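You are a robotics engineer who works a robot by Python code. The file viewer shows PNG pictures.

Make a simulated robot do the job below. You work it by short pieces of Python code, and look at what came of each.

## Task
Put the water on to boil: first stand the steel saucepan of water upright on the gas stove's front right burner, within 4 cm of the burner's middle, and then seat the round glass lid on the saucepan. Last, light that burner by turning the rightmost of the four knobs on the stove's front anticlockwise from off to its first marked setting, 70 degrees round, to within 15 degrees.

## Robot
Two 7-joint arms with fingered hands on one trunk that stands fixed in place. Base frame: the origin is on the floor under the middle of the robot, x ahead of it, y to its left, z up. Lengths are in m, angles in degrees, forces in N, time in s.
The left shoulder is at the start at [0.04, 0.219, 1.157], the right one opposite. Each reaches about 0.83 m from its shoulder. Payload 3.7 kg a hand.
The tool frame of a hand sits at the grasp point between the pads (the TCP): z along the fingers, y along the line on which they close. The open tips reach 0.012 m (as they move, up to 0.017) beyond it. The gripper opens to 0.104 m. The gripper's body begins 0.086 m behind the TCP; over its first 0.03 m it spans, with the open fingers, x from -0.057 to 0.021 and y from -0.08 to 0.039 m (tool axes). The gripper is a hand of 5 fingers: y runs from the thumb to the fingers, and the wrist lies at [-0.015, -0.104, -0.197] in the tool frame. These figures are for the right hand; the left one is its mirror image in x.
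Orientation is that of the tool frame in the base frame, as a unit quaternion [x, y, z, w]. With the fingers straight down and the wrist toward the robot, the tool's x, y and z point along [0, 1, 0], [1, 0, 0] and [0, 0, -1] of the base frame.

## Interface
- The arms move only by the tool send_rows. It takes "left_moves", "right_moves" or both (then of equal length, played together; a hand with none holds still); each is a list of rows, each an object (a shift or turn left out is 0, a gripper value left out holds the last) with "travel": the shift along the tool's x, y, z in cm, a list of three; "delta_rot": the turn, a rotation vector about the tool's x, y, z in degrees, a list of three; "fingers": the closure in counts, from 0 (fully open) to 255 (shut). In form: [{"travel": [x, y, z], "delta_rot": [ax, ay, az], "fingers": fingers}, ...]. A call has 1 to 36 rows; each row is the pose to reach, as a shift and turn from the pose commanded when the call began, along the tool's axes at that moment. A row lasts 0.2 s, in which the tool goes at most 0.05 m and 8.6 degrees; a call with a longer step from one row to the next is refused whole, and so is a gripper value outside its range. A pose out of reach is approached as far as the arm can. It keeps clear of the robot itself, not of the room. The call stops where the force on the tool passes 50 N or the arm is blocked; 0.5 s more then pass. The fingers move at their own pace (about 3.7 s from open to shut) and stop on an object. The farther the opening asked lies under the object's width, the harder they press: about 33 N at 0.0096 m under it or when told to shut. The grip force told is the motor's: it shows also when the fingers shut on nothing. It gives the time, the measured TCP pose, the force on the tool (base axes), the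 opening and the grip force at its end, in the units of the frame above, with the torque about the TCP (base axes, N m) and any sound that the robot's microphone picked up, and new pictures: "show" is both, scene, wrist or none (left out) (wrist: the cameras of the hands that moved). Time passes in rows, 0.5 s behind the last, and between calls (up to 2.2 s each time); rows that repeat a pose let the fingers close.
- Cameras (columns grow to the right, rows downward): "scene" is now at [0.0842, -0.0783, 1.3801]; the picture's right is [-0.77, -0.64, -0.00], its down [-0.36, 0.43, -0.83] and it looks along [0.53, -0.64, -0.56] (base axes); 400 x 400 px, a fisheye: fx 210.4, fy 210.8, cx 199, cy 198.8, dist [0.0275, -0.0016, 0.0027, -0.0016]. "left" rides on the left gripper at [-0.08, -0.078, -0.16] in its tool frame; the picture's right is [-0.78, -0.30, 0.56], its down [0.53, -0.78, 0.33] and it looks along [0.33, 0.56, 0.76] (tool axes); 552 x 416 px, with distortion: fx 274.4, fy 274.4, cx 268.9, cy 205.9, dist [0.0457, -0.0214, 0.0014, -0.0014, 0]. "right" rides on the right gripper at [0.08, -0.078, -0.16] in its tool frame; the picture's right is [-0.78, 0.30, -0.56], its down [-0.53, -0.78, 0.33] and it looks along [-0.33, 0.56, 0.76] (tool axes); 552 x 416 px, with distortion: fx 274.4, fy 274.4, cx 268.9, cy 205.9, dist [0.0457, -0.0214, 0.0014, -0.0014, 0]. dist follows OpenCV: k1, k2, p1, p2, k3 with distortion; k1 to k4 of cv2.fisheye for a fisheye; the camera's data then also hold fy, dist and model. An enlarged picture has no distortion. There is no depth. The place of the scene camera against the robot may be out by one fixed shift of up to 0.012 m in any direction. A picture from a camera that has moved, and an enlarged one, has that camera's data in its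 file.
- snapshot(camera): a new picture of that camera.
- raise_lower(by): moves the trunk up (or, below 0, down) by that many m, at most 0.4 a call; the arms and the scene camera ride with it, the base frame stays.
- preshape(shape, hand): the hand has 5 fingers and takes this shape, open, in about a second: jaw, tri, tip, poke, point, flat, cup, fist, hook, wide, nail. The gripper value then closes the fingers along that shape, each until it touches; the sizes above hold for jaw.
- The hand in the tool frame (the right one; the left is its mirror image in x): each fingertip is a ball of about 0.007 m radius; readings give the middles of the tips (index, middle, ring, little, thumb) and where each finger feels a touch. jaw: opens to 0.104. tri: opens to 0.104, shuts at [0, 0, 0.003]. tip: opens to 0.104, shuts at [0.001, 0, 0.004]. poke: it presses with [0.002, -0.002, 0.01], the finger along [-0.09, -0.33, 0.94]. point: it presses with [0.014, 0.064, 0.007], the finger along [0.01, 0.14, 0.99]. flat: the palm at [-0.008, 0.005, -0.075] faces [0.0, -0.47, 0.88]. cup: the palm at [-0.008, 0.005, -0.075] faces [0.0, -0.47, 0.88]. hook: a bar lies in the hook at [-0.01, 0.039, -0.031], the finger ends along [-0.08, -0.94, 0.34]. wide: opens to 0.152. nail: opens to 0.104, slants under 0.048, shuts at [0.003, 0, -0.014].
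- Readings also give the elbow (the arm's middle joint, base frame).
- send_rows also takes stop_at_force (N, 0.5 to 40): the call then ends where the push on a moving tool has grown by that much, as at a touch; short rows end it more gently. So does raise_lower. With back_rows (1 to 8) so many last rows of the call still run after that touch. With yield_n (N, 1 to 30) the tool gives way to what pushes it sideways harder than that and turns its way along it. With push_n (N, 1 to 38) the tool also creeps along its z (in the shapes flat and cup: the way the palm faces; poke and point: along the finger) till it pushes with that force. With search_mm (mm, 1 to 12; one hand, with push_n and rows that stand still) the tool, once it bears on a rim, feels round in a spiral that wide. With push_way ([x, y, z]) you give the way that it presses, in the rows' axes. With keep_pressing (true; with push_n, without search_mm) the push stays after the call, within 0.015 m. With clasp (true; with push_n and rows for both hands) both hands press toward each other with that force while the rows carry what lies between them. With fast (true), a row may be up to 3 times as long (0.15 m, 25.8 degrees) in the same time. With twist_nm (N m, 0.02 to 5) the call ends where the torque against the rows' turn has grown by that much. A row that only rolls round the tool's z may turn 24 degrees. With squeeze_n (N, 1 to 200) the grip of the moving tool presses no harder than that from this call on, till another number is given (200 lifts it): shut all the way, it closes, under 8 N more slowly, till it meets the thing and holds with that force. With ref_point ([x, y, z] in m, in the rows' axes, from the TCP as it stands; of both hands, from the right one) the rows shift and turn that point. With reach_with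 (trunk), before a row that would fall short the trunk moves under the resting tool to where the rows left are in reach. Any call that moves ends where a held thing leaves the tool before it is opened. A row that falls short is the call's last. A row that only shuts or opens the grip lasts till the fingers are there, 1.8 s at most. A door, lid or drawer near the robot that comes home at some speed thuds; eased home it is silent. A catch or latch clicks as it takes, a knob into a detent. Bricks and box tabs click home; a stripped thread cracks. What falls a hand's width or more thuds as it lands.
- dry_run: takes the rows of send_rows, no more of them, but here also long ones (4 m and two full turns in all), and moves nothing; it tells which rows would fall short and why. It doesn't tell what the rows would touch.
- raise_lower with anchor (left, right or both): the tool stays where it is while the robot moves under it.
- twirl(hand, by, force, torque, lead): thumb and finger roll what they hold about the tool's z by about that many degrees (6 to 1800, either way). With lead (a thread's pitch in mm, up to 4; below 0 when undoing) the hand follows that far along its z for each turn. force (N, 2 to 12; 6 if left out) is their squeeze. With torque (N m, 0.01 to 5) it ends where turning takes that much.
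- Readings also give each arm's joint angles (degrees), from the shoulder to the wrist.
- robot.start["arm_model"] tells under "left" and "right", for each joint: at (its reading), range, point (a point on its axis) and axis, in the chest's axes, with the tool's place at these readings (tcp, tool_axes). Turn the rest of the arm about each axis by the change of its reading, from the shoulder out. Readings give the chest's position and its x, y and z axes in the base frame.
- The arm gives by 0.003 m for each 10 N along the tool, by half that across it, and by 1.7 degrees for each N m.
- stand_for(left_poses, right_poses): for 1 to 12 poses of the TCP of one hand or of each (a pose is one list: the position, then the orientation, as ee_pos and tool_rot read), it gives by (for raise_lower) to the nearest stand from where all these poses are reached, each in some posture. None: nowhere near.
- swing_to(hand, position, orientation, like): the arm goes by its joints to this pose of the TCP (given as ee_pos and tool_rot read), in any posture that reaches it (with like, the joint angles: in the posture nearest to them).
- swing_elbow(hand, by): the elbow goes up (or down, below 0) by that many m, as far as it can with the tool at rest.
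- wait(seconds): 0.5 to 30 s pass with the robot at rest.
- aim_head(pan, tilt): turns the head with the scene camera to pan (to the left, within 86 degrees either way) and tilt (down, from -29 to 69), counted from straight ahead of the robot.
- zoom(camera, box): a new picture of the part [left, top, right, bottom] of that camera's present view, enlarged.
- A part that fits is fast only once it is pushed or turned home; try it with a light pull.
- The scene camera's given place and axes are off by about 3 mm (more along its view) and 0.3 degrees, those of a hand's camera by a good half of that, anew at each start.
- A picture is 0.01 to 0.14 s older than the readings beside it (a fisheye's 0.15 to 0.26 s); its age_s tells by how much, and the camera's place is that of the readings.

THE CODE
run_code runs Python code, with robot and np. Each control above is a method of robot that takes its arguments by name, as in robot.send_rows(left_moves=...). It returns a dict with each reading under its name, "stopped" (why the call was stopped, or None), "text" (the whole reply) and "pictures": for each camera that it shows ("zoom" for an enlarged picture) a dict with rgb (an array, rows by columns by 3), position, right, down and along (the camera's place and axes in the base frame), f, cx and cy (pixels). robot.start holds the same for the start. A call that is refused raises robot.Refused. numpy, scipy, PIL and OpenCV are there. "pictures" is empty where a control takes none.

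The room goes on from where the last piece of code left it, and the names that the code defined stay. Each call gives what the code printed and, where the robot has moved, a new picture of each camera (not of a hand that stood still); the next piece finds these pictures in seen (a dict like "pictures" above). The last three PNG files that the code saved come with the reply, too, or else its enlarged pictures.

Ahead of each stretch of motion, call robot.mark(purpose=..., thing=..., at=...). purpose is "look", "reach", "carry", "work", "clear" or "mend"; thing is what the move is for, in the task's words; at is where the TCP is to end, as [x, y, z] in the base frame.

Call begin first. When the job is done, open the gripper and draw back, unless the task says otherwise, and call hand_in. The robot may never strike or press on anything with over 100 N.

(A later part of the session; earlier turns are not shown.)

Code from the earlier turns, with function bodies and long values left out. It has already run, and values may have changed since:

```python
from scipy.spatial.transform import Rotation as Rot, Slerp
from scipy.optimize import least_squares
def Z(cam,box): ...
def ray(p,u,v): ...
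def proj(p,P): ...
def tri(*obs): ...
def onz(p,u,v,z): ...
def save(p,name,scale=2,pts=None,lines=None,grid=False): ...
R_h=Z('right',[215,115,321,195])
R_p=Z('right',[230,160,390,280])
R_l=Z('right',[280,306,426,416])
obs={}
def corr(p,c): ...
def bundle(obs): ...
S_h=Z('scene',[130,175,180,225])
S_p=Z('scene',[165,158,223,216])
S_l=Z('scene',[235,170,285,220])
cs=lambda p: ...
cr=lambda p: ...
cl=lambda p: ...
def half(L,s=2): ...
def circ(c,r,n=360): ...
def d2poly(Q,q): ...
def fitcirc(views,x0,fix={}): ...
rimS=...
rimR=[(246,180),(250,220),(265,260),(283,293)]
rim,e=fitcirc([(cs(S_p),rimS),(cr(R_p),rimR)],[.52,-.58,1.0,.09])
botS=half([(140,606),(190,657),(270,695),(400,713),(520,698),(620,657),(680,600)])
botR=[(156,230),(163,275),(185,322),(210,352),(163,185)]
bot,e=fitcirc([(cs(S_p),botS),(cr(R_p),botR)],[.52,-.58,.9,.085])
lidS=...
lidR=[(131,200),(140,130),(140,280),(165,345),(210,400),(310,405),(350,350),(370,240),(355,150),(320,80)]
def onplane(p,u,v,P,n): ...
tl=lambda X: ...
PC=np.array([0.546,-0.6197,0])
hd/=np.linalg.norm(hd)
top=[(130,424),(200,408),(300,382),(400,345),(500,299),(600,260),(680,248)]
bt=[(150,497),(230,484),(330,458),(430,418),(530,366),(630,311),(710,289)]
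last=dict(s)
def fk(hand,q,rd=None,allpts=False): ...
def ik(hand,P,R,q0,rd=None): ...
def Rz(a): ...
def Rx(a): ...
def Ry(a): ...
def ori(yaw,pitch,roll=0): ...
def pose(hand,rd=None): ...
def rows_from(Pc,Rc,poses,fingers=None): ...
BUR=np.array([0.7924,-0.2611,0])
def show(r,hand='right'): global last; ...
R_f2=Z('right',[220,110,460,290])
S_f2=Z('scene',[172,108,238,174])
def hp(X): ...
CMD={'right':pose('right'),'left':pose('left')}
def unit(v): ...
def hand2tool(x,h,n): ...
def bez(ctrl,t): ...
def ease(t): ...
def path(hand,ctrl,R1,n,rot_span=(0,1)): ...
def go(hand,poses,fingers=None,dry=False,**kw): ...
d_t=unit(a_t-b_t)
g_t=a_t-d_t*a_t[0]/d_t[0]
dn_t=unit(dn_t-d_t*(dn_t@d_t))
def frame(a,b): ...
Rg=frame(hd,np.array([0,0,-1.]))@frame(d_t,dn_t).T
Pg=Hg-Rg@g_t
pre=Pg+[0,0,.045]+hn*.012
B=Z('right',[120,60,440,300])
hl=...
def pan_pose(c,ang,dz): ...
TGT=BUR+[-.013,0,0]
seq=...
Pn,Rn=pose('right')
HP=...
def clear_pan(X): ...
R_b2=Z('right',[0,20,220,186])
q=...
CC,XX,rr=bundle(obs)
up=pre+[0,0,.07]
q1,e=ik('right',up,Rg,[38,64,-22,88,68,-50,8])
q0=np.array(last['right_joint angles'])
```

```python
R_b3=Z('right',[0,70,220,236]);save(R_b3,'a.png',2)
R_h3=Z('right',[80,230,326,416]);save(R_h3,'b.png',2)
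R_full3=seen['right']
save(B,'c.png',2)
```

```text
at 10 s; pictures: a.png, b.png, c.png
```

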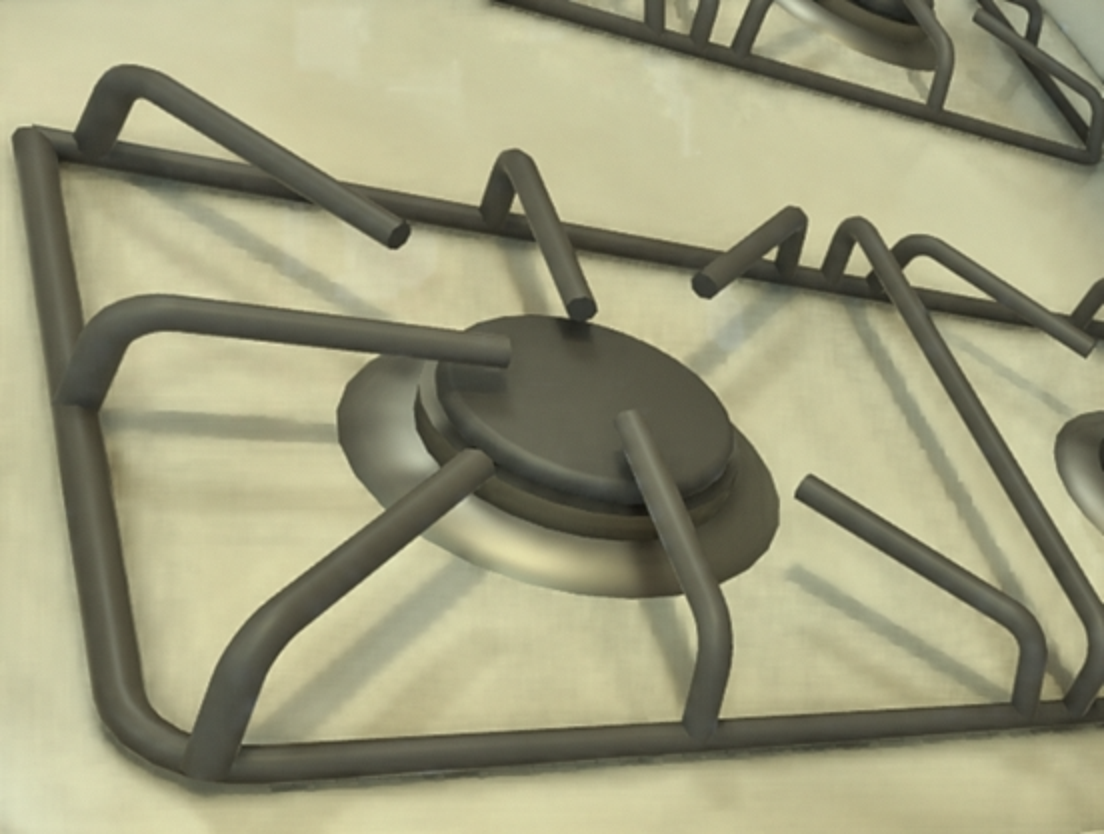

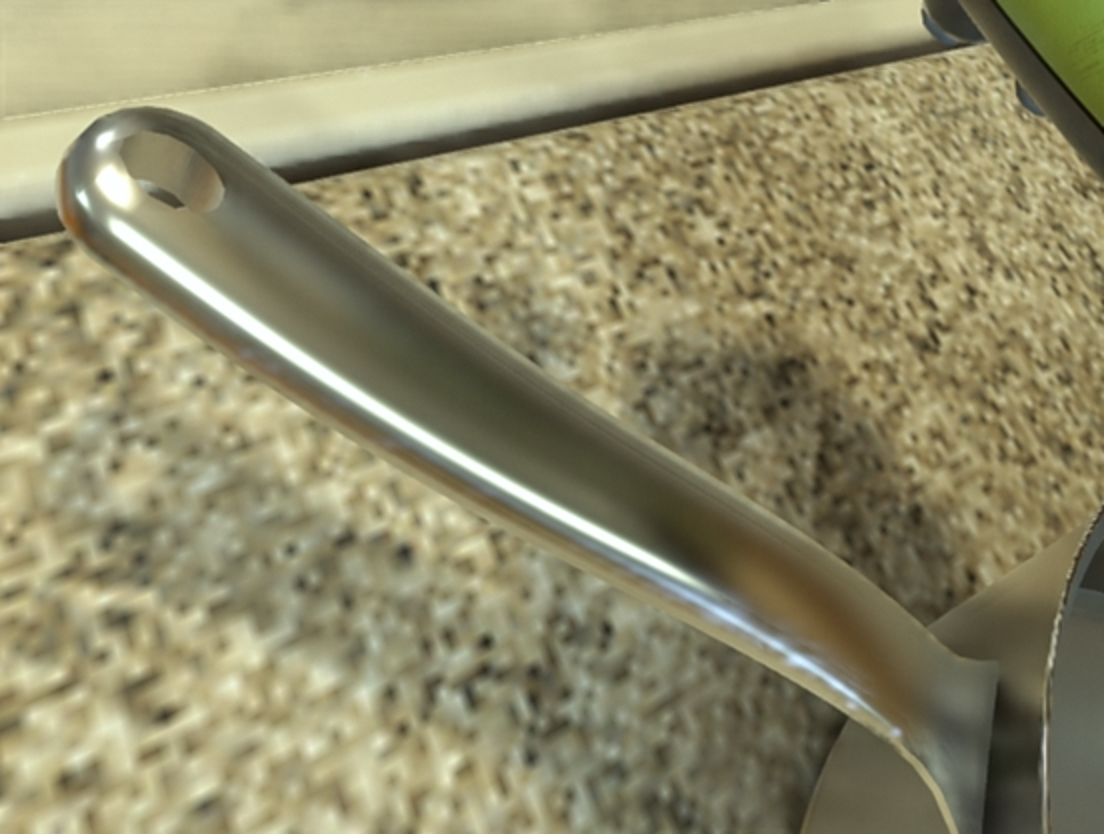

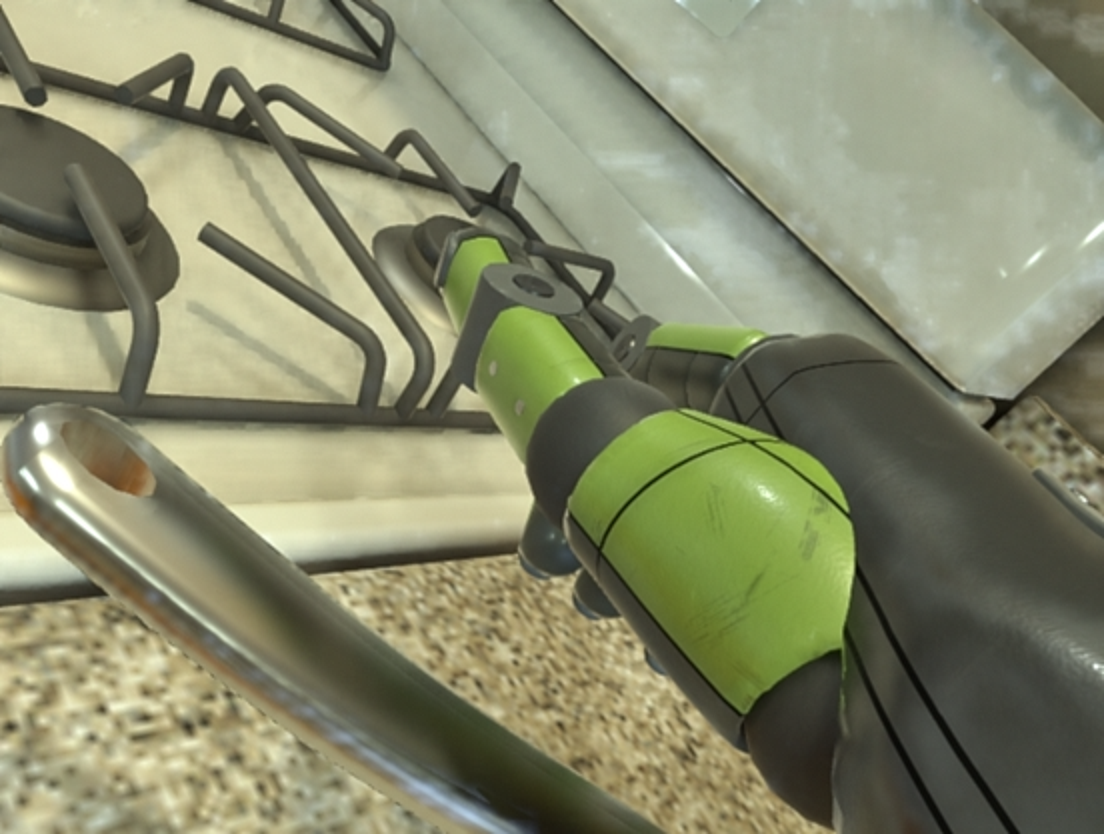

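```python
for k,q in {'A':(399,236),'B':(583,309),'C':(704,286),'D':(804,487),'E':(627,420),'F':(483,463),'G':(506,351)}.items():
    obs[k]=obs[k][:4]+[('r',R_b3,*half([q])[0])]
obs['cap']=obs['cap'][:3]+[('r',R_b3,*half([(588,401)])[0]),('r',R_b2,*half([(652,436)])[0])]
obs['hole']=[('s',S_h,*half([(193,431)])[0]),('r',R_h,156,127),('r',B,*half([(151,493)])[0]),('r',R_h3,*half([(219,207)])[0])]
obs['holemid']=[('s',S_h,*half([(158,438)])[0]),('r',R_h,141,108),('r',B,*half([(108,458)])[0]),('r',R_h3,*half([(171,172)])[0])]
def bundle(obs):
    keys=list(obs)
    X0=np.array([tri(*[o[1:] for o in obs[k]])[0] for k in keys])
    views=sorted({(c,tuple(np.round(p['position'],3))) for k in keys for c,p,u,v in obs[k] if c!='s'})
    sig=np.r_[[.0018]*3,[np.radians(.18)]*3,[.0018]*3,[np.radians(.18)]*3,[.007]*3,[np.radians(.3)]*3,([.0006]*3+[np.radians(.1)]*3)*len(views)]
    n=len(sig)
    def res(x):
        C={'r':x[:6],'l':x[6:12],'s':x[12:18]};V=dict(zip(views,x[18:n].reshape(-1,6)));X=x[n:].reshape(-1,3);r=[x[:n]/sig]
        for k,P in zip(keys,X):
            for c,p,u,v in obs[k]: r.append((proj(corr(p,C[c]+V.get((c,tuple(np.round(p['position'],3))),0)),P)[0]-[u,v])/1.2)
        return np.concatenate(r)
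    o=least_squares(res,np.r_[np.zeros(n),X0.ravel()])
    x=o.x
    return {'r':x[:6],'l':x[6:12],'s':x[12:18]},dict(zip(keys,x[n:].reshape(-1,3))),o.fun
CC,XX,rr=bundle(obs)
for c in CC: print(c,CC[c][:3],np.degrees(CC[c][3:]))
for k in XX: print(k,XX[k])
print(np.round(rr[:50],1),np.abs(rr).max())
rimR3=half([(1102,512),(1068,580),(1048,680),(1044,780)])
rim,e=fitcirc([(cs(S_p),rimS),(cr(R_p),rimR),(cr(R_h3),rimR3)],[.54,-.61,1.0,.09]);print('rim',rim,e)
bot,e=fitcirc([(cs(S_p),botS),(cr(R_p),botR),(cr(R_h3),half([(804,830),(826,760)]))],[.54,-.61,.91,.085]);print('bot',bot,e)
lid,e=fitcirc([(cs(S_l),lidS),(cr(R_l),lidR)],[.3,-.75,.92,.09]);print('lid',lid,e)
print('knob mid',tri((cs(S_l),*half([(419,273)])[0]),(cr(R_l),325,221)))
PC=np.array([rim[0],rim[1],0]);hd=XX['holemid']-PC;hd[2]=0;hd=unit(hd);hn=np.array([hd[1],-hd[0],0]);ANG0=np.degrees(np.arctan2(hd[1],hd[0]));print(ANG0)
for a,b in zip(half(top),half(bt)):
    m=(np.array(a)+b)/2;X=onplane(cs(S_h),*m,PC,hn);print(round((X-PC)@hd,4),X)
for a,b in [((190,332),(285,182)),((320,422),(412,280)),((480,520),(556,385)),((650,606),(712,478)),((790,684),(850,570))]:
    a,b=half([a,b]);m=(np.array(a)+b)/2;X=onplane(cr(R_h3),*m,PC,hn);print('R',round((X-PC)@hd,4),X, np.linalg.norm(np.array(a)-b)/R_h3['f']*((X-R_h3['position'])@R_h3['along']))
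```

```text
r [-0.     -0.0016  0.0006] [ 0.1253  0.0029 -0.1077]
l [ 0.0001  0.0012 -0.0017] [0.0164 0.1028 0.0054]
s [ 0.0086 -0.005   0.0047] [ 0.0653 -0.1629  0.2682]
A [ 0.788  -0.1978  0.9384]
B [ 0.8    -0.2416  0.9389]
C [ 0.8418 -0.2548  0.9394]
D [ 0.7789 -0.3188  0.9392]
E [ 0.7648 -0.2751  0.9403]
F [ 0.7243 -0.2625  0.9391]
G [ 0.7664 -0.2414  0.9393]
corner [ 0.7837 -0.1071  0.9108]
cap [ 0.779  -0.2585  0.9275]
r_top [ 0.6033 -0.1663  0.8759]
r_bot [ 0.6018 -0.1638  0.8588]
r_dot [ 0.5987 -0.2142  0.8697]
r_off [ 0.6262 -0.1886  0.8771]
r_hi [ 0.6452 -0.1622  0.8582]
l_top [ 0.6648 -0.1048  0.8765]
l_bot [ 0.6635 -0.1015  0.8594]
l_dot [ 0.661  -0.1529  0.8738]
l_off [ 0.6879 -0.1267  0.8774]
l_hi [ 0.707  -0.1004  0.858 ]
hole [ 0.5626 -0.3765  1.0122]
dot1 [ 0.3111 -0.3445  1.2634]
dot2 [ 0.3036 -0.3486  1.2684]
cross [ 0.2816 -0.36    1.2808]
holemid [ 0.5633 -0.3687  1.014 ]
[-0.  -0.9  0.3  0.7  0.  -0.6  0.1  0.7 -0.9  0.1  0.6  0.   1.2 -0.7
  0.7  0.2 -0.5  0.9  0.   0.2 -0.3  0.1  0.3  0.   0.2 -1.6 -0.1  0.6
  0.1 -0.  -0.5  0.7  0.1  0.5 -0.5  0.  -0.9  0.1 -0.3 -0.4 -0.1  0.
  1.1  0.4  0.4 -0.3  0.5 -0.4  0.3  0.8] 1.5596169398579722
rim [ 0.5429 -0.6135  1.0059  0.089 ] [ 2.3 -1.2 -1.9 -1.6 -1.2 -0.5  0.1  0.6  0.5  1.7 -1.3 -1.4 -1.7 -1.8
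 -0.8  2.   2.6 -0.   0.5  0.   1.8 -0.4 -1.  -1.6]
bot [ 0.5432 -0.6138  0.9161  0.084 ] [ 1.   0.4 -0.6 -0.4  0.2  0.5  0.5  1.   0.  -0.6 -1.2  2.2 -0.7 -1.4]
lid [ 0.3376 -0.7903  0.921   0.0913] [ 1.2 -1.6 -1.4 -1.6 -1.  -0.1 -0.2  3.   5.3  1.  -1.4 -2.3 -2.2 -0.5
  1.2  0.9  1.4  0.  -0.2 -0.9 -3.3 -1.7 -0.7  0.8  2.4]
knob mid (array([ 0.3355, -0.787 ,  0.9663]), [0.0013, 0.0013])
85.23200557282566
0.2505 [ 0.5637 -0.3639  1.0101]
0.2329 [ 0.5622 -0.3814  1.0049]
0.2079 [ 0.5602 -0.4063  0.9993]
0.1811 [ 0.5579 -0.433   0.9966]
0.1524 [ 0.5555 -0.4616  0.9966]
0.1224 [ 0.553  -0.4915  0.996 ]
0.0978 [ 0.551  -0.516   0.9898]
R 0.2335 [ 0.5623 -0.3808  1.0033] 0.02613733869740812
R 0.2103 [ 0.5604 -0.4039  0.9984] 0.025656901848763968
R 0.1821 [ 0.558  -0.432   0.9945] 0.024188713531545773
R 0.1525 [ 0.5555 -0.4616  0.9949] 0.022609394674823535
R 0.125 [ 0.5533 -0.4889  0.9931] 0.020936804559114102
at 10 s; pictures: none, as the robot has not moved
```

```python
Rg=frame(hd,np.array([0,0,-1.]))@frame(d_t,dn_t).T
Hg=PC+0.164*hd+[0,0,0.9955];Pg=Hg-Rg@g_t
robot.mark(purpose='reach',thing='steel saucepan of water',at=[float(x) for x in Pg])
r=go('right',path('right',[Pg+hn*.008+[0,0,.03],Pg+[0,0,.0005]],Rg,9))
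r=go('right',[CMD['right']],fingers=130)
print([hp(np.array(t)) for t in last['right_fingertips']])
A=Z('scene',[125,150,225,250]);save(A,'a.png',2);B2=Z('right',[140,110,420,320]);save(B2,'b.png',1.5)
```

```text
time_s: 12.5
right_ee_pos: [0.5713, -0.4414, 0.9461]
right_tool_rot: [0.667, 0.716, 0.192, 0.079]
right_contact_force: [0.6, -0.4, 2.3]
right_wrist_torque: [0.07, 0.02, -0.04]
right_finger_gap: 0.0335
right_grasp_force: 0.1
right_shape: hook
right_fingertips: [[0.0074, 0.0249, -0.0209], [-0.0098, 0.0282, -0.0152], [-0.0283, 0.022, -0.0196], [-0.0456, 0.0135, -0.0342], [0.0491, 0.0497, -0.0419]]
right_touch: [-, -, -, -, [0.0419, 0.022, -0.0488]]
right_joint angles: [24.1, 66.6, -16.0, 90.6, 73.3, -39.7, 4.0]
right_elbow: [0.1107, -0.5086, 1.0441]
right joints allow a turn about the tool's z of: [190.0, -100.0]
trunk travel left (down, up): [-0.394, 0.077]
chest position: [0.0019, -0.0023, 1.1576]
chest axes: [[1.0, 0.0, -0.0015], [0.0, 1.0, 0.0018], [0.0015, -0.0018, 1.0]]
head pan, tilt: [-50.3, 34.1]
err mm [0.1735 0.0653 1.857 ] deg [ 0.4207 -0.094  -0.0795]
time_s: 13.6
right_ee_pos: [0.5713, -0.4414, 0.946]
right_tool_rot: [0.667, 0.715, 0.192, 0.078]
right_contact_force: [-1.5, 0.3, 3.5]
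right_mean force: [0.36, -0.38, 2.95]
right_wrist_torque: [0.13, 0.05, 0.01]
right_finger_gap: 0.0196
right_grasp_force: 0.0
right_shape: hook
right_fingertips: [[0.0068, 0.0105, -0.0326], [-0.0103, 0.0121, -0.0295], [-0.0279, 0.0088, -0.0336], [-0.0443, 0.0042, -0.0443], [0.0491, 0.0497, -0.0419]]
right_touch: [-, -, -, -, [0.0417, 0.0215, -0.0491]]
right_joint angles: [24.1, 66.6, -16.0, 90.5, 73.4, -39.7, 3.9]
right_elbow: [0.1107, -0.5086, 1.0441]
right joints allow a turn about the tool's z of: [190.0, -100.0]
trunk travel left (down, up): [-0.394, 0.077]
chest position: [0.002, -0.0022, 1.1576]
chest axes: [[1.0, 0.0, -0.0015], [0.0, 1.0, 0.0018], [0.0015, -0.0018, 1.0]]
head pan, tilt: [-50.3, 34.1]
err mm [0.1735 0.0653 1.757 ] deg [ 0.519  -0.0211 -0.1343]
[array([0.0068, 0.0248, 0.0349]), array([-0.0103,  0.0277,  0.0368]), array([-0.0279,  0.0228,  0.0348]), array([-0.0443,  0.0137,  0.0275]), array([0.0491, 0.055 , 0.0082])]
at 14 s; pictures: scene, right, a.png, b.png
```

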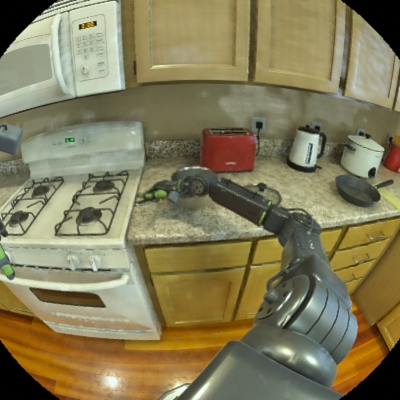

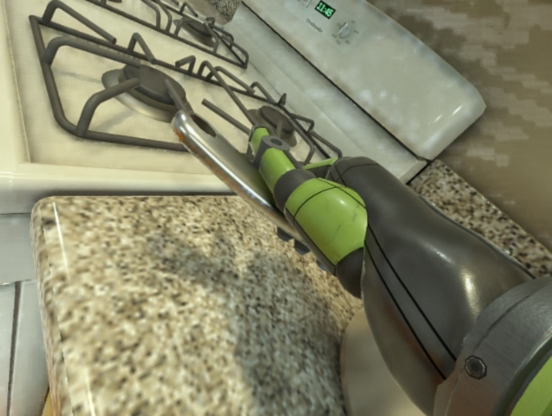

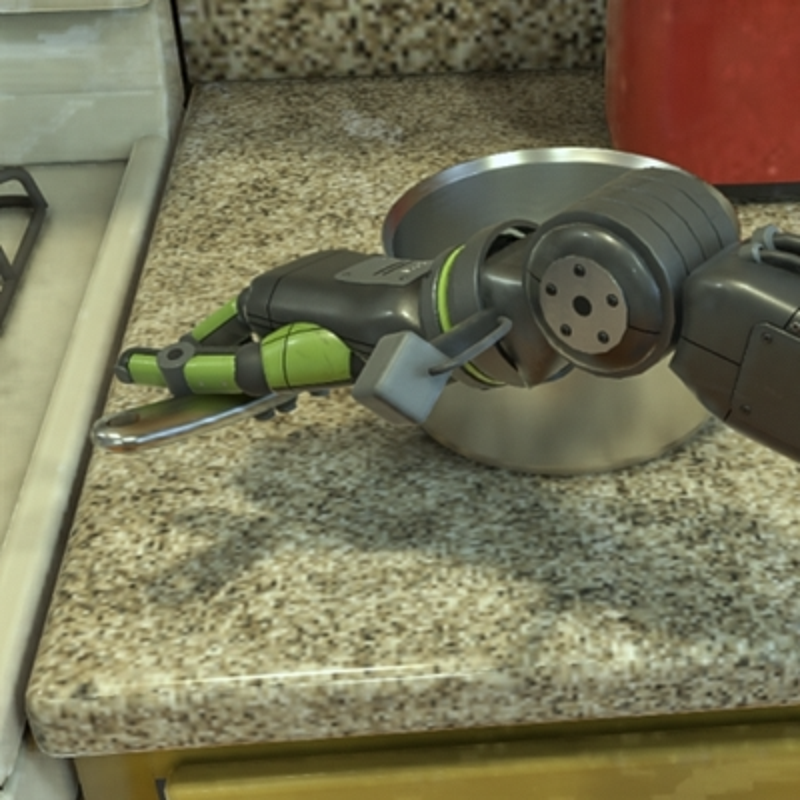

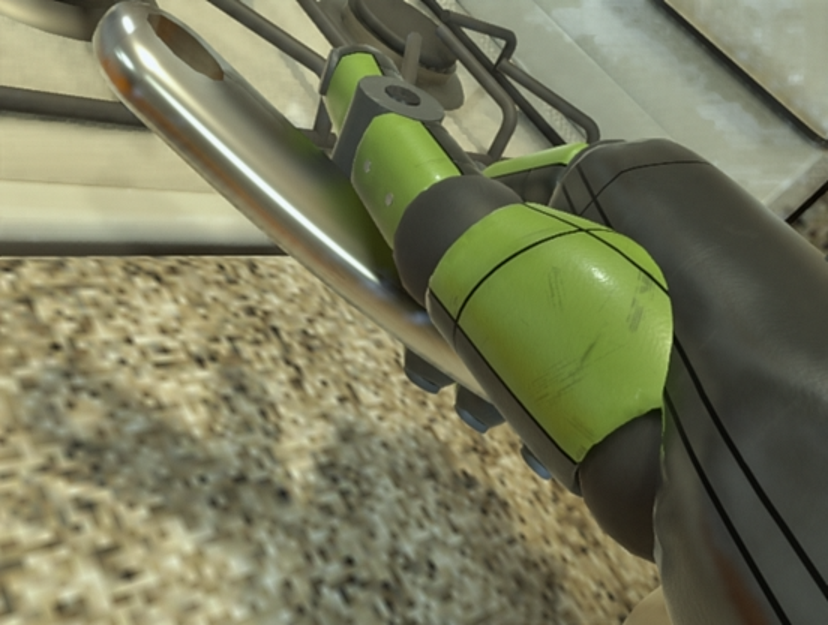

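```python
Pg2=Pg-hn*.011+[0,0,.0022]
r=go('right',[(Pg-hn*.002+[0,0,.0022],Rg),(Pg-hn*.008+[0,0,.0022],Rg),(Pg2,Rg)],fingers=108)
print([hp(np.array(t)) for t in last['right_fingertips']])
hl=np.array([PC+r_*hd+[0,0,z_] for r_,z_ in [(.087,.984),(.098,.989),(.122,.9945),(.152,.9957),(.181,.9957),(.208,.9988),(.233,1.004),(.2505,1.0095),(.259,1.011)]])
B2=Z('right',[140,90,420,300]);save(cr(B2),'b.png',1.5,lines=[hl],pts=[XX['hole'],XX['holemid']])
A=Z('scene',[128,165,188,225]);save(cs(A),'a.png',2,lines=[hl],pts=[XX['hole'],XX['holemid']])
```

```text
time_s: 14.7
right_ee_pos: [0.5606, -0.4408, 0.9479]
right_tool_rot: [0.667, 0.716, 0.191, 0.077]
right_contact_force: [1.4, -1.1, 1.5]
right_wrist_torque: [0.07, -0.03, 0.02]
right_finger_gap: 0.0229
right_grasp_force: 0.1
right_shape: hook
right_fingertips: [[0.0067, 0.0139, -0.0309], [-0.0094, 0.0138, -0.0245], [-0.027, 0.0095, -0.0308], [-0.0435, 0.0054, -0.0435], [0.0459, 0.0515, -0.042]]
right_touch: [-, -, -, -, [0.0401, 0.0275, -0.0447]]
right_joint angles: [20.7, 68.9, -14.5, 93.2, 73.5, -38.4, 6.0]
right_elbow: [0.0995, -0.51, 1.0547]
right joints allow a turn about the tool's z of: [180.0, -120.0]
trunk travel left (down, up): [-0.394, 0.077]
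chest position: [0.0019, -0.0023, 1.1576]
chest axes: [[1.0, 0.0, -0.0015], [0.0, 1.0, 0.0018], [0.0015, -0.0018, 1.0]]
head pan, tilt: [-50.3, 34.1]
err mm [ 0.4355 -0.249   1.957 ] deg [ 0.4913  0.1467 -0.0455]
[array([0.0067, 0.0286, 0.0348]), array([-0.0094,  0.0315,  0.0405]), array([-0.027 ,  0.0247,  0.0369]), array([-0.0435,  0.0152,  0.0276]), array([0.0459, 0.0566, 0.0073])]
at 15 s; pictures: scene, right, b.png, a.png
```

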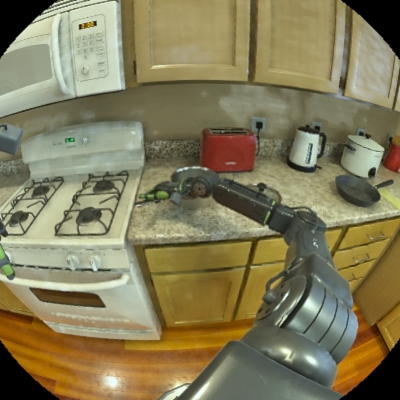

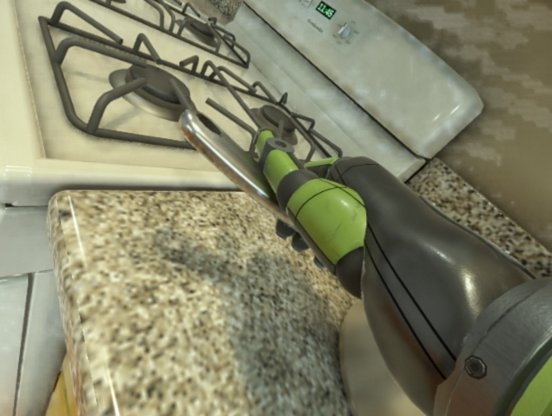

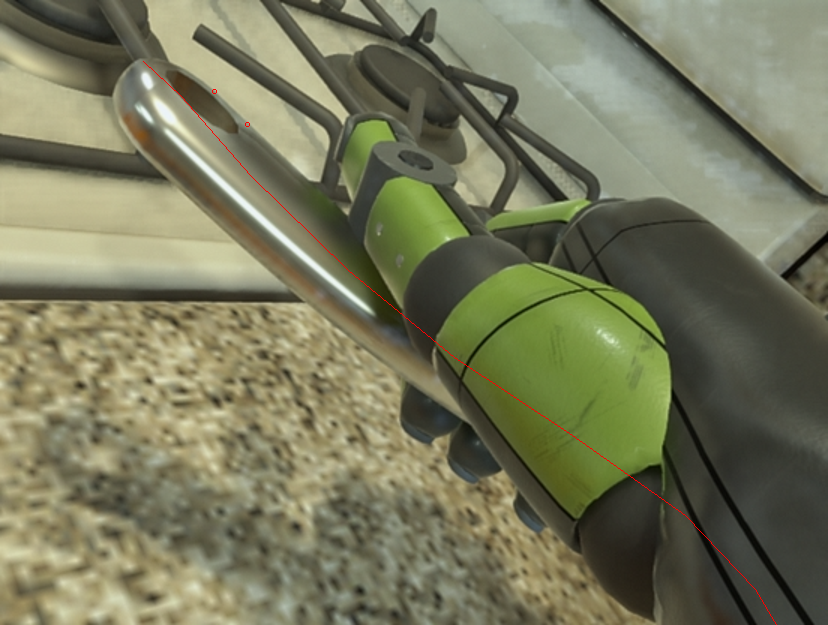

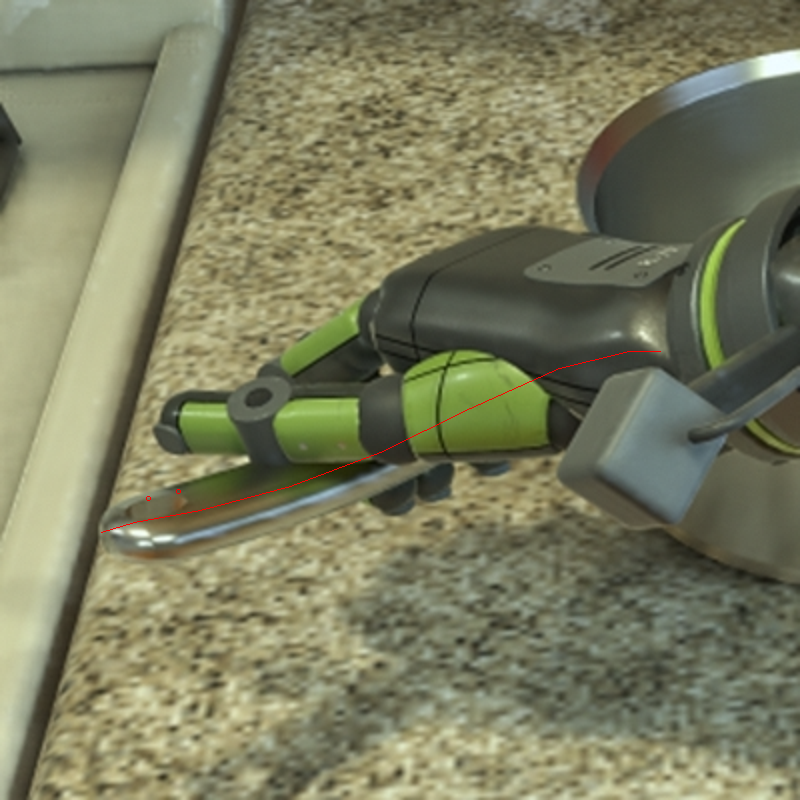

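```python
r=go('right',[CMD['right']]*3,fingers=255)
print([hp(np.array(t)) for t in last['right_fingertips']]);print(last.get('right_touch'))
B2=Z('right',[140,90,420,300]);save(cr(B2),'b.png',1.5,lines=[hl],pts=[XX['hole'],XX['holemid']])
A=Z('scene',[128,150,228,250]);save(cs(A),'a.png',2,lines=[hl,circ(rim[:3],rim[3]),circ(bot[:3],bot[3])],pts=[XX['hole'],XX['holemid']])
```

```text
time_s: 17.3
right_ee_pos: [0.5607, -0.4413, 0.9466]
right_tool_rot: [0.664, 0.716, 0.201, 0.074]
right_contact_force: [0.7, 0.3, -0.3]
right_mean force: [0.49, -0.12, 0.18]
right_wrist_torque: [0.92, -0.32, 0.13]
right_finger_gap: 0.0047
right_grasp_force: 33.2
right_shape: hook
right_fingertips: [[0.0069, 0.0023, -0.0448], [-0.0101, -0.0027, -0.0503], [-0.027, -0.0039, -0.0548], [-0.0439, -0.001, -0.0556], [0.0503, 0.0494, -0.0456]]
right_touch: [[0.0079, 0.0049, -0.0491], [-0.0089, 0.0011, -0.0546], [-0.0259, -0.0011, -0.0594], [-0.0444, 0.0025, -0.06], [0.0412, 0.0199, -0.0537]]
right_joint angles: [19.7, 68.9, -13.8, 92.7, 75.8, -37.2, 4.3]
right_elbow: [0.0992, -0.5122, 1.054]
right joints allow a turn about the tool's z of: [180.0, -110.0]
trunk travel left (down, up): [-0.394, 0.077]
chest position: [0.0024, -0.0037, 1.1571]
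chest axes: [[1.0, 0.0, -0.0024], [0.0, 1.0, 0.0027], [0.0024, -0.0027, 1.0]]
head pan, tilt: [-50.3, 34.1]
err mm [ 0.5355 -0.749   0.657 ] deg [ 1.5147 -0.4353  0.3585]
[array([0.0069, 0.0118, 0.0279]), array([-0.0101,  0.0048,  0.0254]), array([-0.027 ,  0.0016,  0.022 ]), array([-0.0439,  0.0038,  0.02  ]), array([0.0503, 0.053 , 0.0051])]
[[0.0079, 0.0049, -0.0491], [-0.0089, 0.0011, -0.0546], [-0.0259, -0.0011, -0.0594], [-0.0444, 0.0025, -0.06], [0.0412, 0.0199, -0.0537]]
at 17 s; pictures: scene, right, b.png, a.png
```

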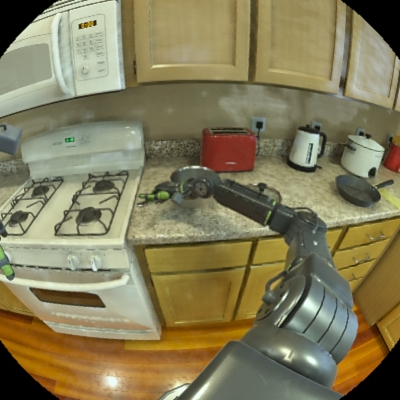

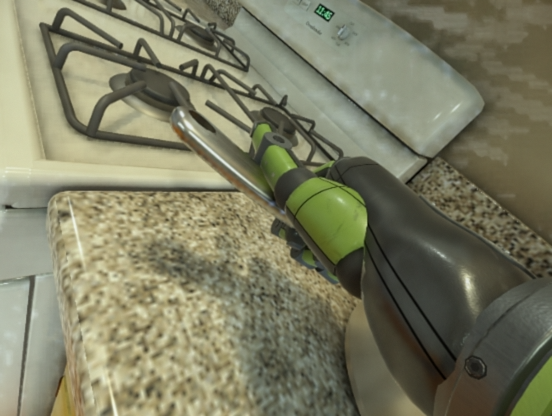

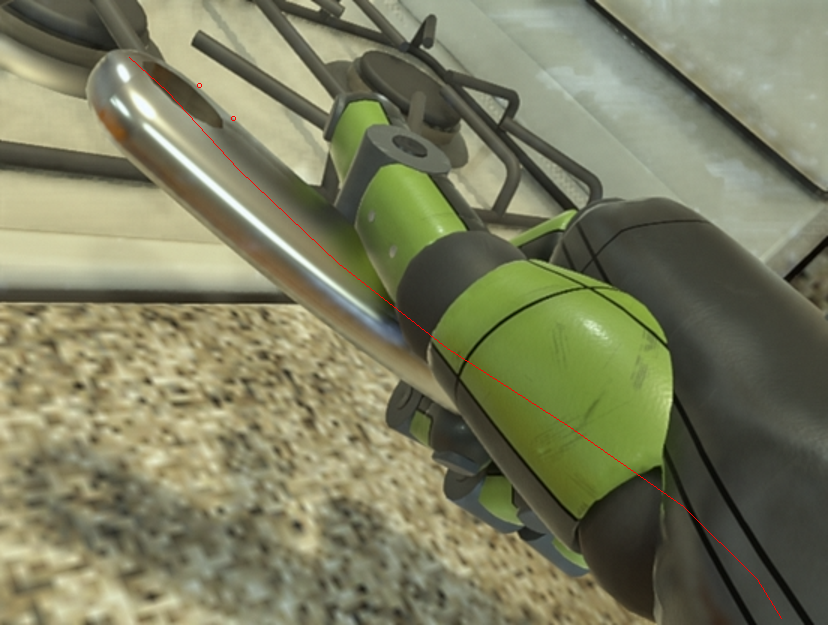

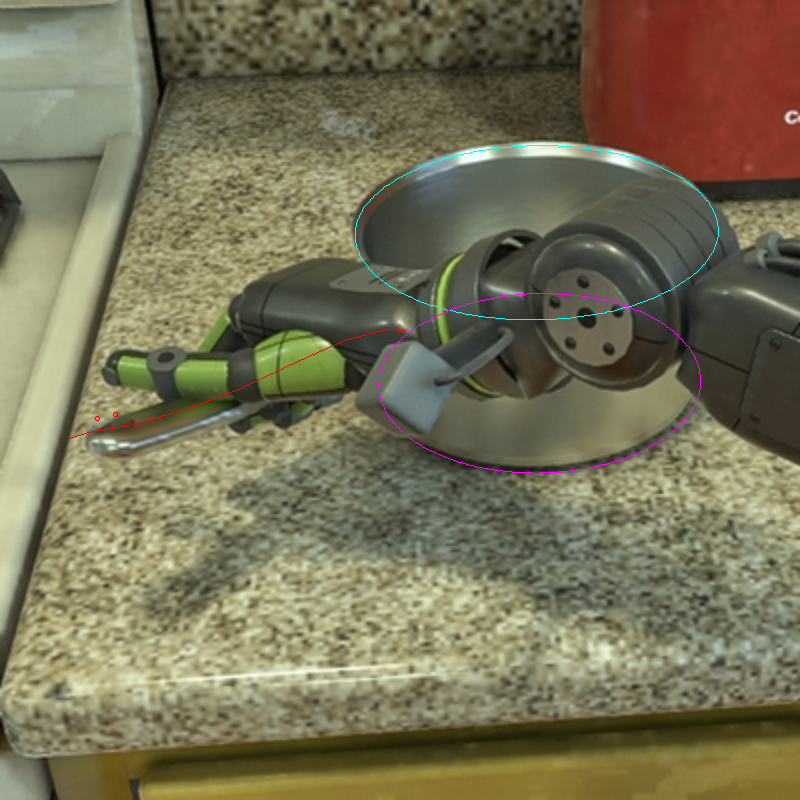

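```python
BUR=np.array([0.781,-0.2585,0]);TGT=BUR+[-.006,0,0]
def pan_pose(c,ang,dz):
    Q=Rz(ang-ANG0);return np.array([c[0],c[1],0])+Q@(Pg2-PC)+[0,0,dz],Q@Rg
robot.mark(purpose='carry',thing='steel saucepan of water',at=[float(x) for x in pan_pose(TGT,100,.03)[0]])
r=go('right',path('right',[Pg2+[0,0,.035]],Rg,7))
print([hp(np.array(t)) for t in last['right_fingertips']])
B2=Z('right',[140,90,420,300]);save(cr(B2),'b.png',1.5,lines=[hl+[0,0,.035]])
A=Z('scene',[128,140,238,250]);save(cs(A),'a.png',2,lines=[hl+[0,0,.035],circ(rim[:3]+[0,0,.035],rim[3]),circ(bot[:3]+[0,0,.035],bot[3])])
```

```text
time_s: 20.0
right_ee_pos: [0.5598, -0.4414, 0.9802]
right_tool_rot: [0.666, 0.717, 0.19, 0.077]
right_contact_force: [-0.1, -0.4, -8.4]
right_wrist_torque: [1.28, -0.15, 0.04]
right_finger_gap: 0.0014
right_grasp_force: 33.4
right_shape: hook
right_fingertips: [[0.0078, -0.007, -0.0555], [-0.0091, -0.0068, -0.0648], [-0.0265, -0.0054, -0.0645], [-0.0438, -0.0037, -0.0586], [0.0481, 0.0502, -0.0436]]
right_touch: [[0.0069, -0.0021, -0.0556], [-0.009, 0.0148, -0.0482], [-0.0265, -0.0012, -0.0628], [-0.044, 0.0003, -0.0589], [0.034, 0.0064, -0.0621]]
right_joint angles: [24.7, 70.2, -14.1, 94.3, 74.6, -43.0, 7.1]
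right_elbow: [0.1051, -0.516, 1.0651]
right joints allow a turn about the tool's z of: [180.0, -120.0]
trunk travel left (down, up): [-0.394, 0.077]
chest position: [0.0028, -0.0042, 1.157]
chest axes: [[1.0, 0.0, -0.0028], [0.0, 1.0, 0.003], [0.0028, -0.003, 1.0]]
head pan, tilt: [-50.3, 34.1]
err mm [-0.3645 -0.849  -0.743 ] deg [0.3783 0.2106 0.1037]
[array([ 0.0078, -0.0014,  0.0229]), array([-0.0091, -0.0056,  0.0146]), array([-0.0265, -0.0042,  0.0142]), array([-0.0438,  0.    ,  0.0186]), array([0.0481, 0.0547, 0.0065])]
at 20 s; pictures: scene, right, b.png, a.png
```

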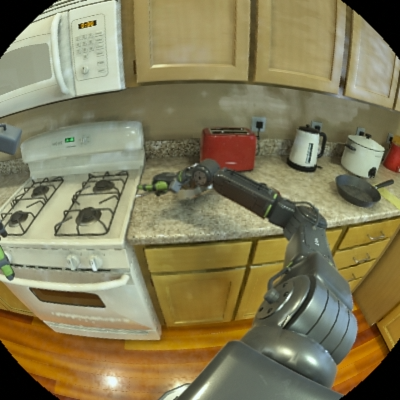

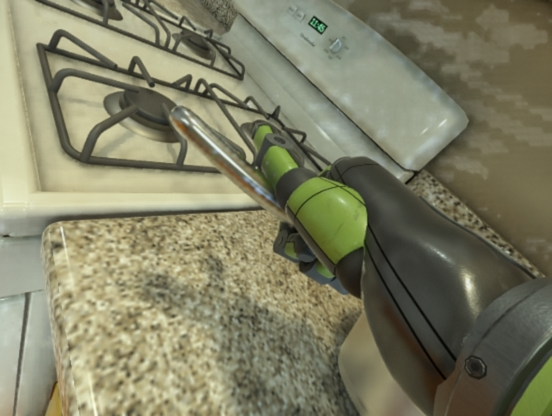

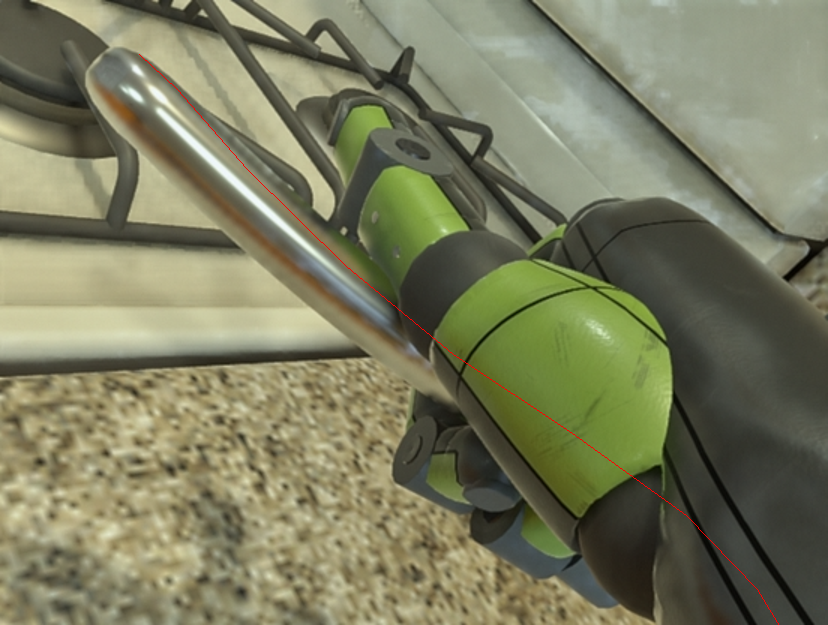

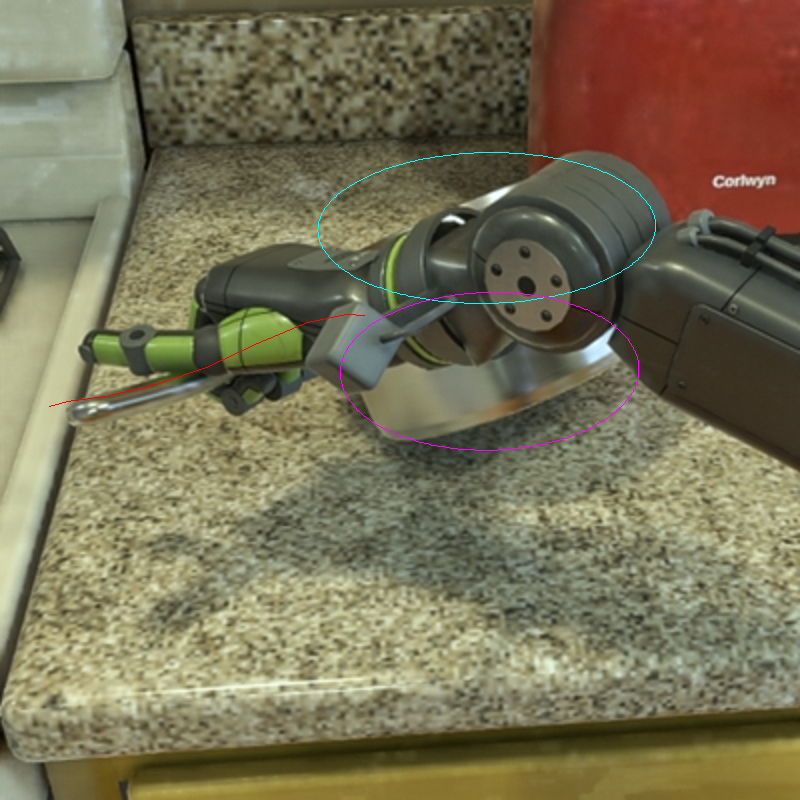

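```python
A2=Z('scene',[165,155,230,220]);B3=Z('right',[290,296,450,416])
prof=[(.080,.914),(.0845,.917),(.0855,.925),(.0855,1.0),(.089,1.006)]
Hc=PC+0.164*hd+[0,0,0.9957]
def panT(x,X): return (Rot.from_rotvec(np.radians(x[3]*hd+x[4]*hn+np.array([0,0,x[5]]))).apply(np.atleast_2d(X)-Hc))+Hc+x[:3]
body=np.concatenate([circ([PC[0],PC[1],z_],r_,90) for r_,z_ in prof])
from scipy.spatial import ConvexHull
def hull(p,X):
    Q=proj(p,X);h=ConvexHull(Q).vertices;return Q[np.r_[h,h[0]]]
def fitpan(sil,hpts,x0,prior):
    def res(x):
        r=[]
        for p,L in sil:
            Q=hull(p,panT(x,body));r+=[d2poly(Q,np.array(q)) for q in L]
        for p,L in hpts:
            Q=proj(p,panT(x,hl));r+=[d2poly(Q,np.array(q))/3 for q in L]
        return np.r_[r,(x[:3]-prior)/.003]
    o=least_squares(res,x0,x_scale=[.01]*3+[5]*3);return o.x,np.round(o.fun,1)
sil=[(cs(A),half([(387,437),(440,433),(500,419),(560,394),(610,366),(360,395),(372,422),(452,208),(480,195),(515,184)])),(cr(seen['right']),[(338,352),(343,380),(357,410),(357,320)])]
hpts=[(cs(A),half([(85,411),(140,403)])),(cr(B2),half([(135,105),(230,205),(320,290)],1.5))]
x,e=fitpan(sil,hpts,[0,0,.034,25,0,0],np.array([0,0,.034]));print(x,e);print('lowest',panT(x,body)[:,2].min())
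L=[panT(x,circ([PC[0],PC[1],1.006],.089)),panT(x,circ([PC[0],PC[1],.917],.0845)),panT(x,hl)]
save(cs(A2),'a.png',2,lines=L);save(cr(B3),'b.png',1.5,lines=L);save(cr(B2),'c.png',1.5,lines=L)
```

```text
[-0.0019  0.0017  0.0311 29.3457 -1.4753  5.4481] [ 0.4 -1.6  0.2  0.2 -0.5  1.1  1.9  0.   0.6 -0.8 -0.2 -0.2  0.8 -2.1
 -0.7 -0.   0.1  0.1  0.6 -0.6  0.6 -1. ]
lowest 0.9165372959573344
at 20 s; pictures: a.png, b.png, c.png
```

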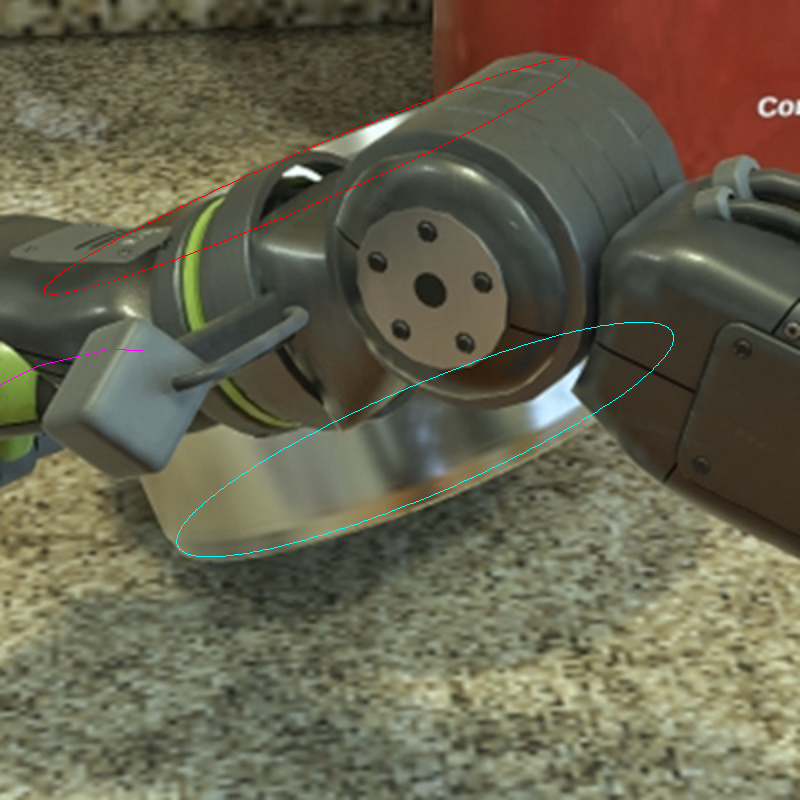

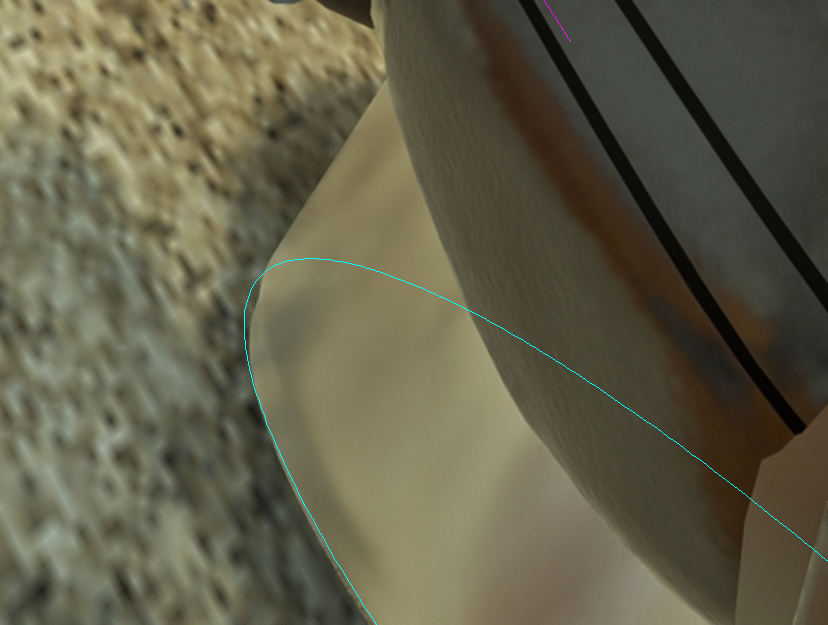

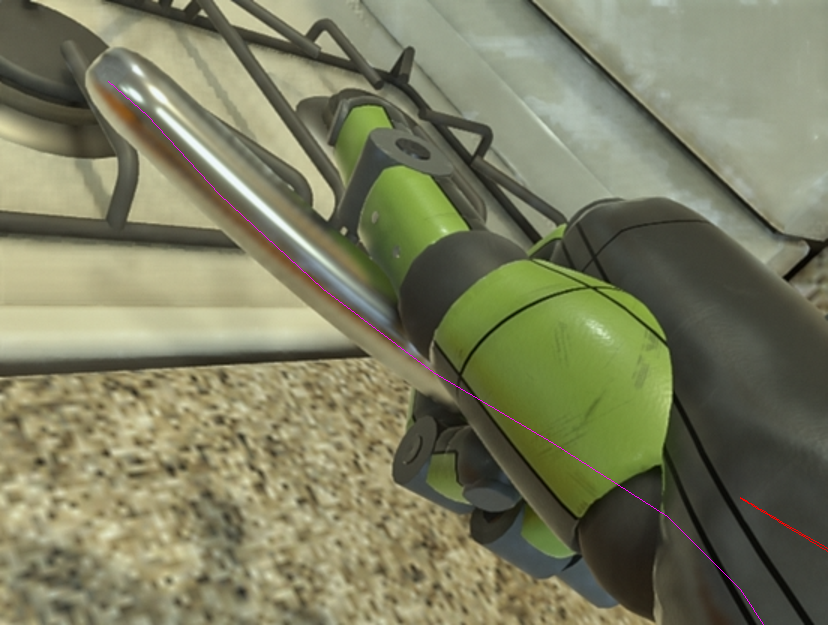

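```python
Q=Rot.from_rotvec(np.radians(x[3]*hd+x[4]*hn+np.array([0,0,x[5]])))
upv=Q.apply([0,0,1]);ax=np.cross(upv,[0,0,1]);angl=np.arcsin(np.linalg.norm(ax));ax=unit(ax);print(upv,ax,np.degrees(angl))
Hnow=Hc+x[:3];Pc,Rc=CMD['right']
lev=[]
for i in range(1,10):
    M=Rot.from_rotvec(ax*angl*ease(i/9)).as_matrix();lev.append((Hnow+M@(Pc-Hnow),M@Rc))
pc_lev=Hnow+M@(panT(x,[PC[0],PC[1],.914])[0]-Hnow);hdl=M@Q.apply(hd);print(pc_lev,np.degrees(np.arctan2(hdl[1],hdl[0])))
def shift(pose_,c0,c1,dang): 
    M=Rz(dang);return np.array(c1)+M@(pose_[0]-c0),M@pose_[1]
tg=TGT+[0,0,.944]
car=[shift(lev[-1],pc_lev,pc_lev+[0,0,.04],0)]+[shift(lev[-1],pc_lev,pc_lev+(tg-pc_lev)*t+[0,0,.04],10*t) for t in np.linspace(.1,1,10)]+[shift(lev[-1],pc_lev,tg,10)]
go('right',lev+car,dry=True)
q=last['right_joint angles']
for P,R in lev+car:
    q,e=ik('right',P,R,q);print(np.round(q),round(e,2),fk('right',q,allpts=True)[2][[3,5]].ravel())
```

```text
[0.4904 0.0077 0.8715] [ 0.0156 -0.9999  0.    ] 29.371364578431404
[ 0.5569 -0.6124  0.9451] 90.80266048419305
every row is in reach
right fingertips at the last pose, as now bent (base frame): [[0.722, -0.096, 1.018], [0.722, -0.114, 1.022], [0.728, -0.13, 1.022], [0.739, -0.144, 1.018], [0.752, -0.045, 1.058]]
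[ 24.  70. -14.  94.  74. -41.   7.] 0.0 [ 0.1041 -0.5181  1.0625  0.3912 -0.4919  1.1176]
[ 21.  71. -12.  95.  74. -38.   7.] 0.0 [ 0.0992 -0.5187  1.0612  0.3874 -0.4919  1.1102]
[ 17.  70. -10.  96.  73. -32.   6.] 0.0 [ 0.0926 -0.5189  1.0581  0.3821 -0.492   1.0985]
[ 13.  70.  -8.  96.  72. -26.   5.] 0.0 [ 0.086  -0.5178  1.0519  0.3767 -0.4921  1.0838]
[ 10.  69.  -6.  96.  72. -19.   3.] 0.0 [ 0.0807 -0.5156  1.0438  0.3723 -0.4922  1.0677]
[  8.  68.  -6.  96.  74. -13.  -0.] 0.0 [ 0.0771 -0.5139  1.0386  0.3696 -0.4922  1.0523]
[ 7. 69. -9. 95. 77. -5. -3.] 0.0 [ 0.0757 -0.5163  1.0442  0.3683 -0.4923  1.0396]
[  9.  71. -14.  95.  77.   1.  -1.] 0.01 [ 0.0767 -0.5203  1.0555  0.3679 -0.4923  1.0312]
[  9.  72. -16.  95.  77.   3.  -1.] 0.0 [ 0.0772 -0.5209  1.0575  0.3678 -0.4923  1.0283]
[ 8. 70. -6. 97. 72. -6.  3.] 0.01 [ 0.076  -0.519   1.0515  0.3678 -0.4923  1.0683]
[ 15.  60.  -6.  98.  61. -15.   6.] 0.0 [ 0.1026 -0.4945  1.0069  0.3876 -0.4602  1.0682]
[ 21.  52.  -8.  98.  53. -21.   7.] 0.0 [ 0.1303 -0.4703  0.9808  0.4074 -0.4282  1.0681]
[ 26.  46. -10.  97.  47. -25.   8.] 0.0 [ 0.1573 -0.4453  0.9636  0.4272 -0.3962  1.068 ]
[ 30.  39. -13.  96.  42. -27.   8.] 0.0 [ 0.1828 -0.4193  0.9526  0.4471 -0.3642  1.0679]
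[ 34.  34. -15.  93.  38. -29.   8.] 0.0 [ 0.2067 -0.3927  0.9465  0.4671 -0.3323  1.0678]
[ 38.  28. -17.  90.  34. -29.   8.] 0.0 [ 0.2287 -0.3656  0.9446  0.4871 -0.3004  1.0676]
[ 41.  23. -19.  85.  31. -29.   7.] 0.0 [ 0.249  -0.3383  0.9467  0.5072 -0.2685  1.0675]
[ 44.  18. -21.  80.  28. -28.   6.] 0.0 [ 0.2677 -0.3111  0.9526  0.5274 -0.2367  1.0674]
[ 48.  13. -22.  73.  26. -26.   6.] 0.0 [ 0.285  -0.284   0.9626  0.5476 -0.2048  1.0673]
[ 52.   8. -24.  65.  25. -23.   5.] 0.0 [ 0.3014 -0.2571  0.9774  0.5679 -0.1731  1.0672]
[ 50.   8. -26.  62.  26. -17.   4.] 0.0 [ 0.2935 -0.258   0.9667  0.5679 -0.1731  1.0272]
at 20 s; pictures: scene
```

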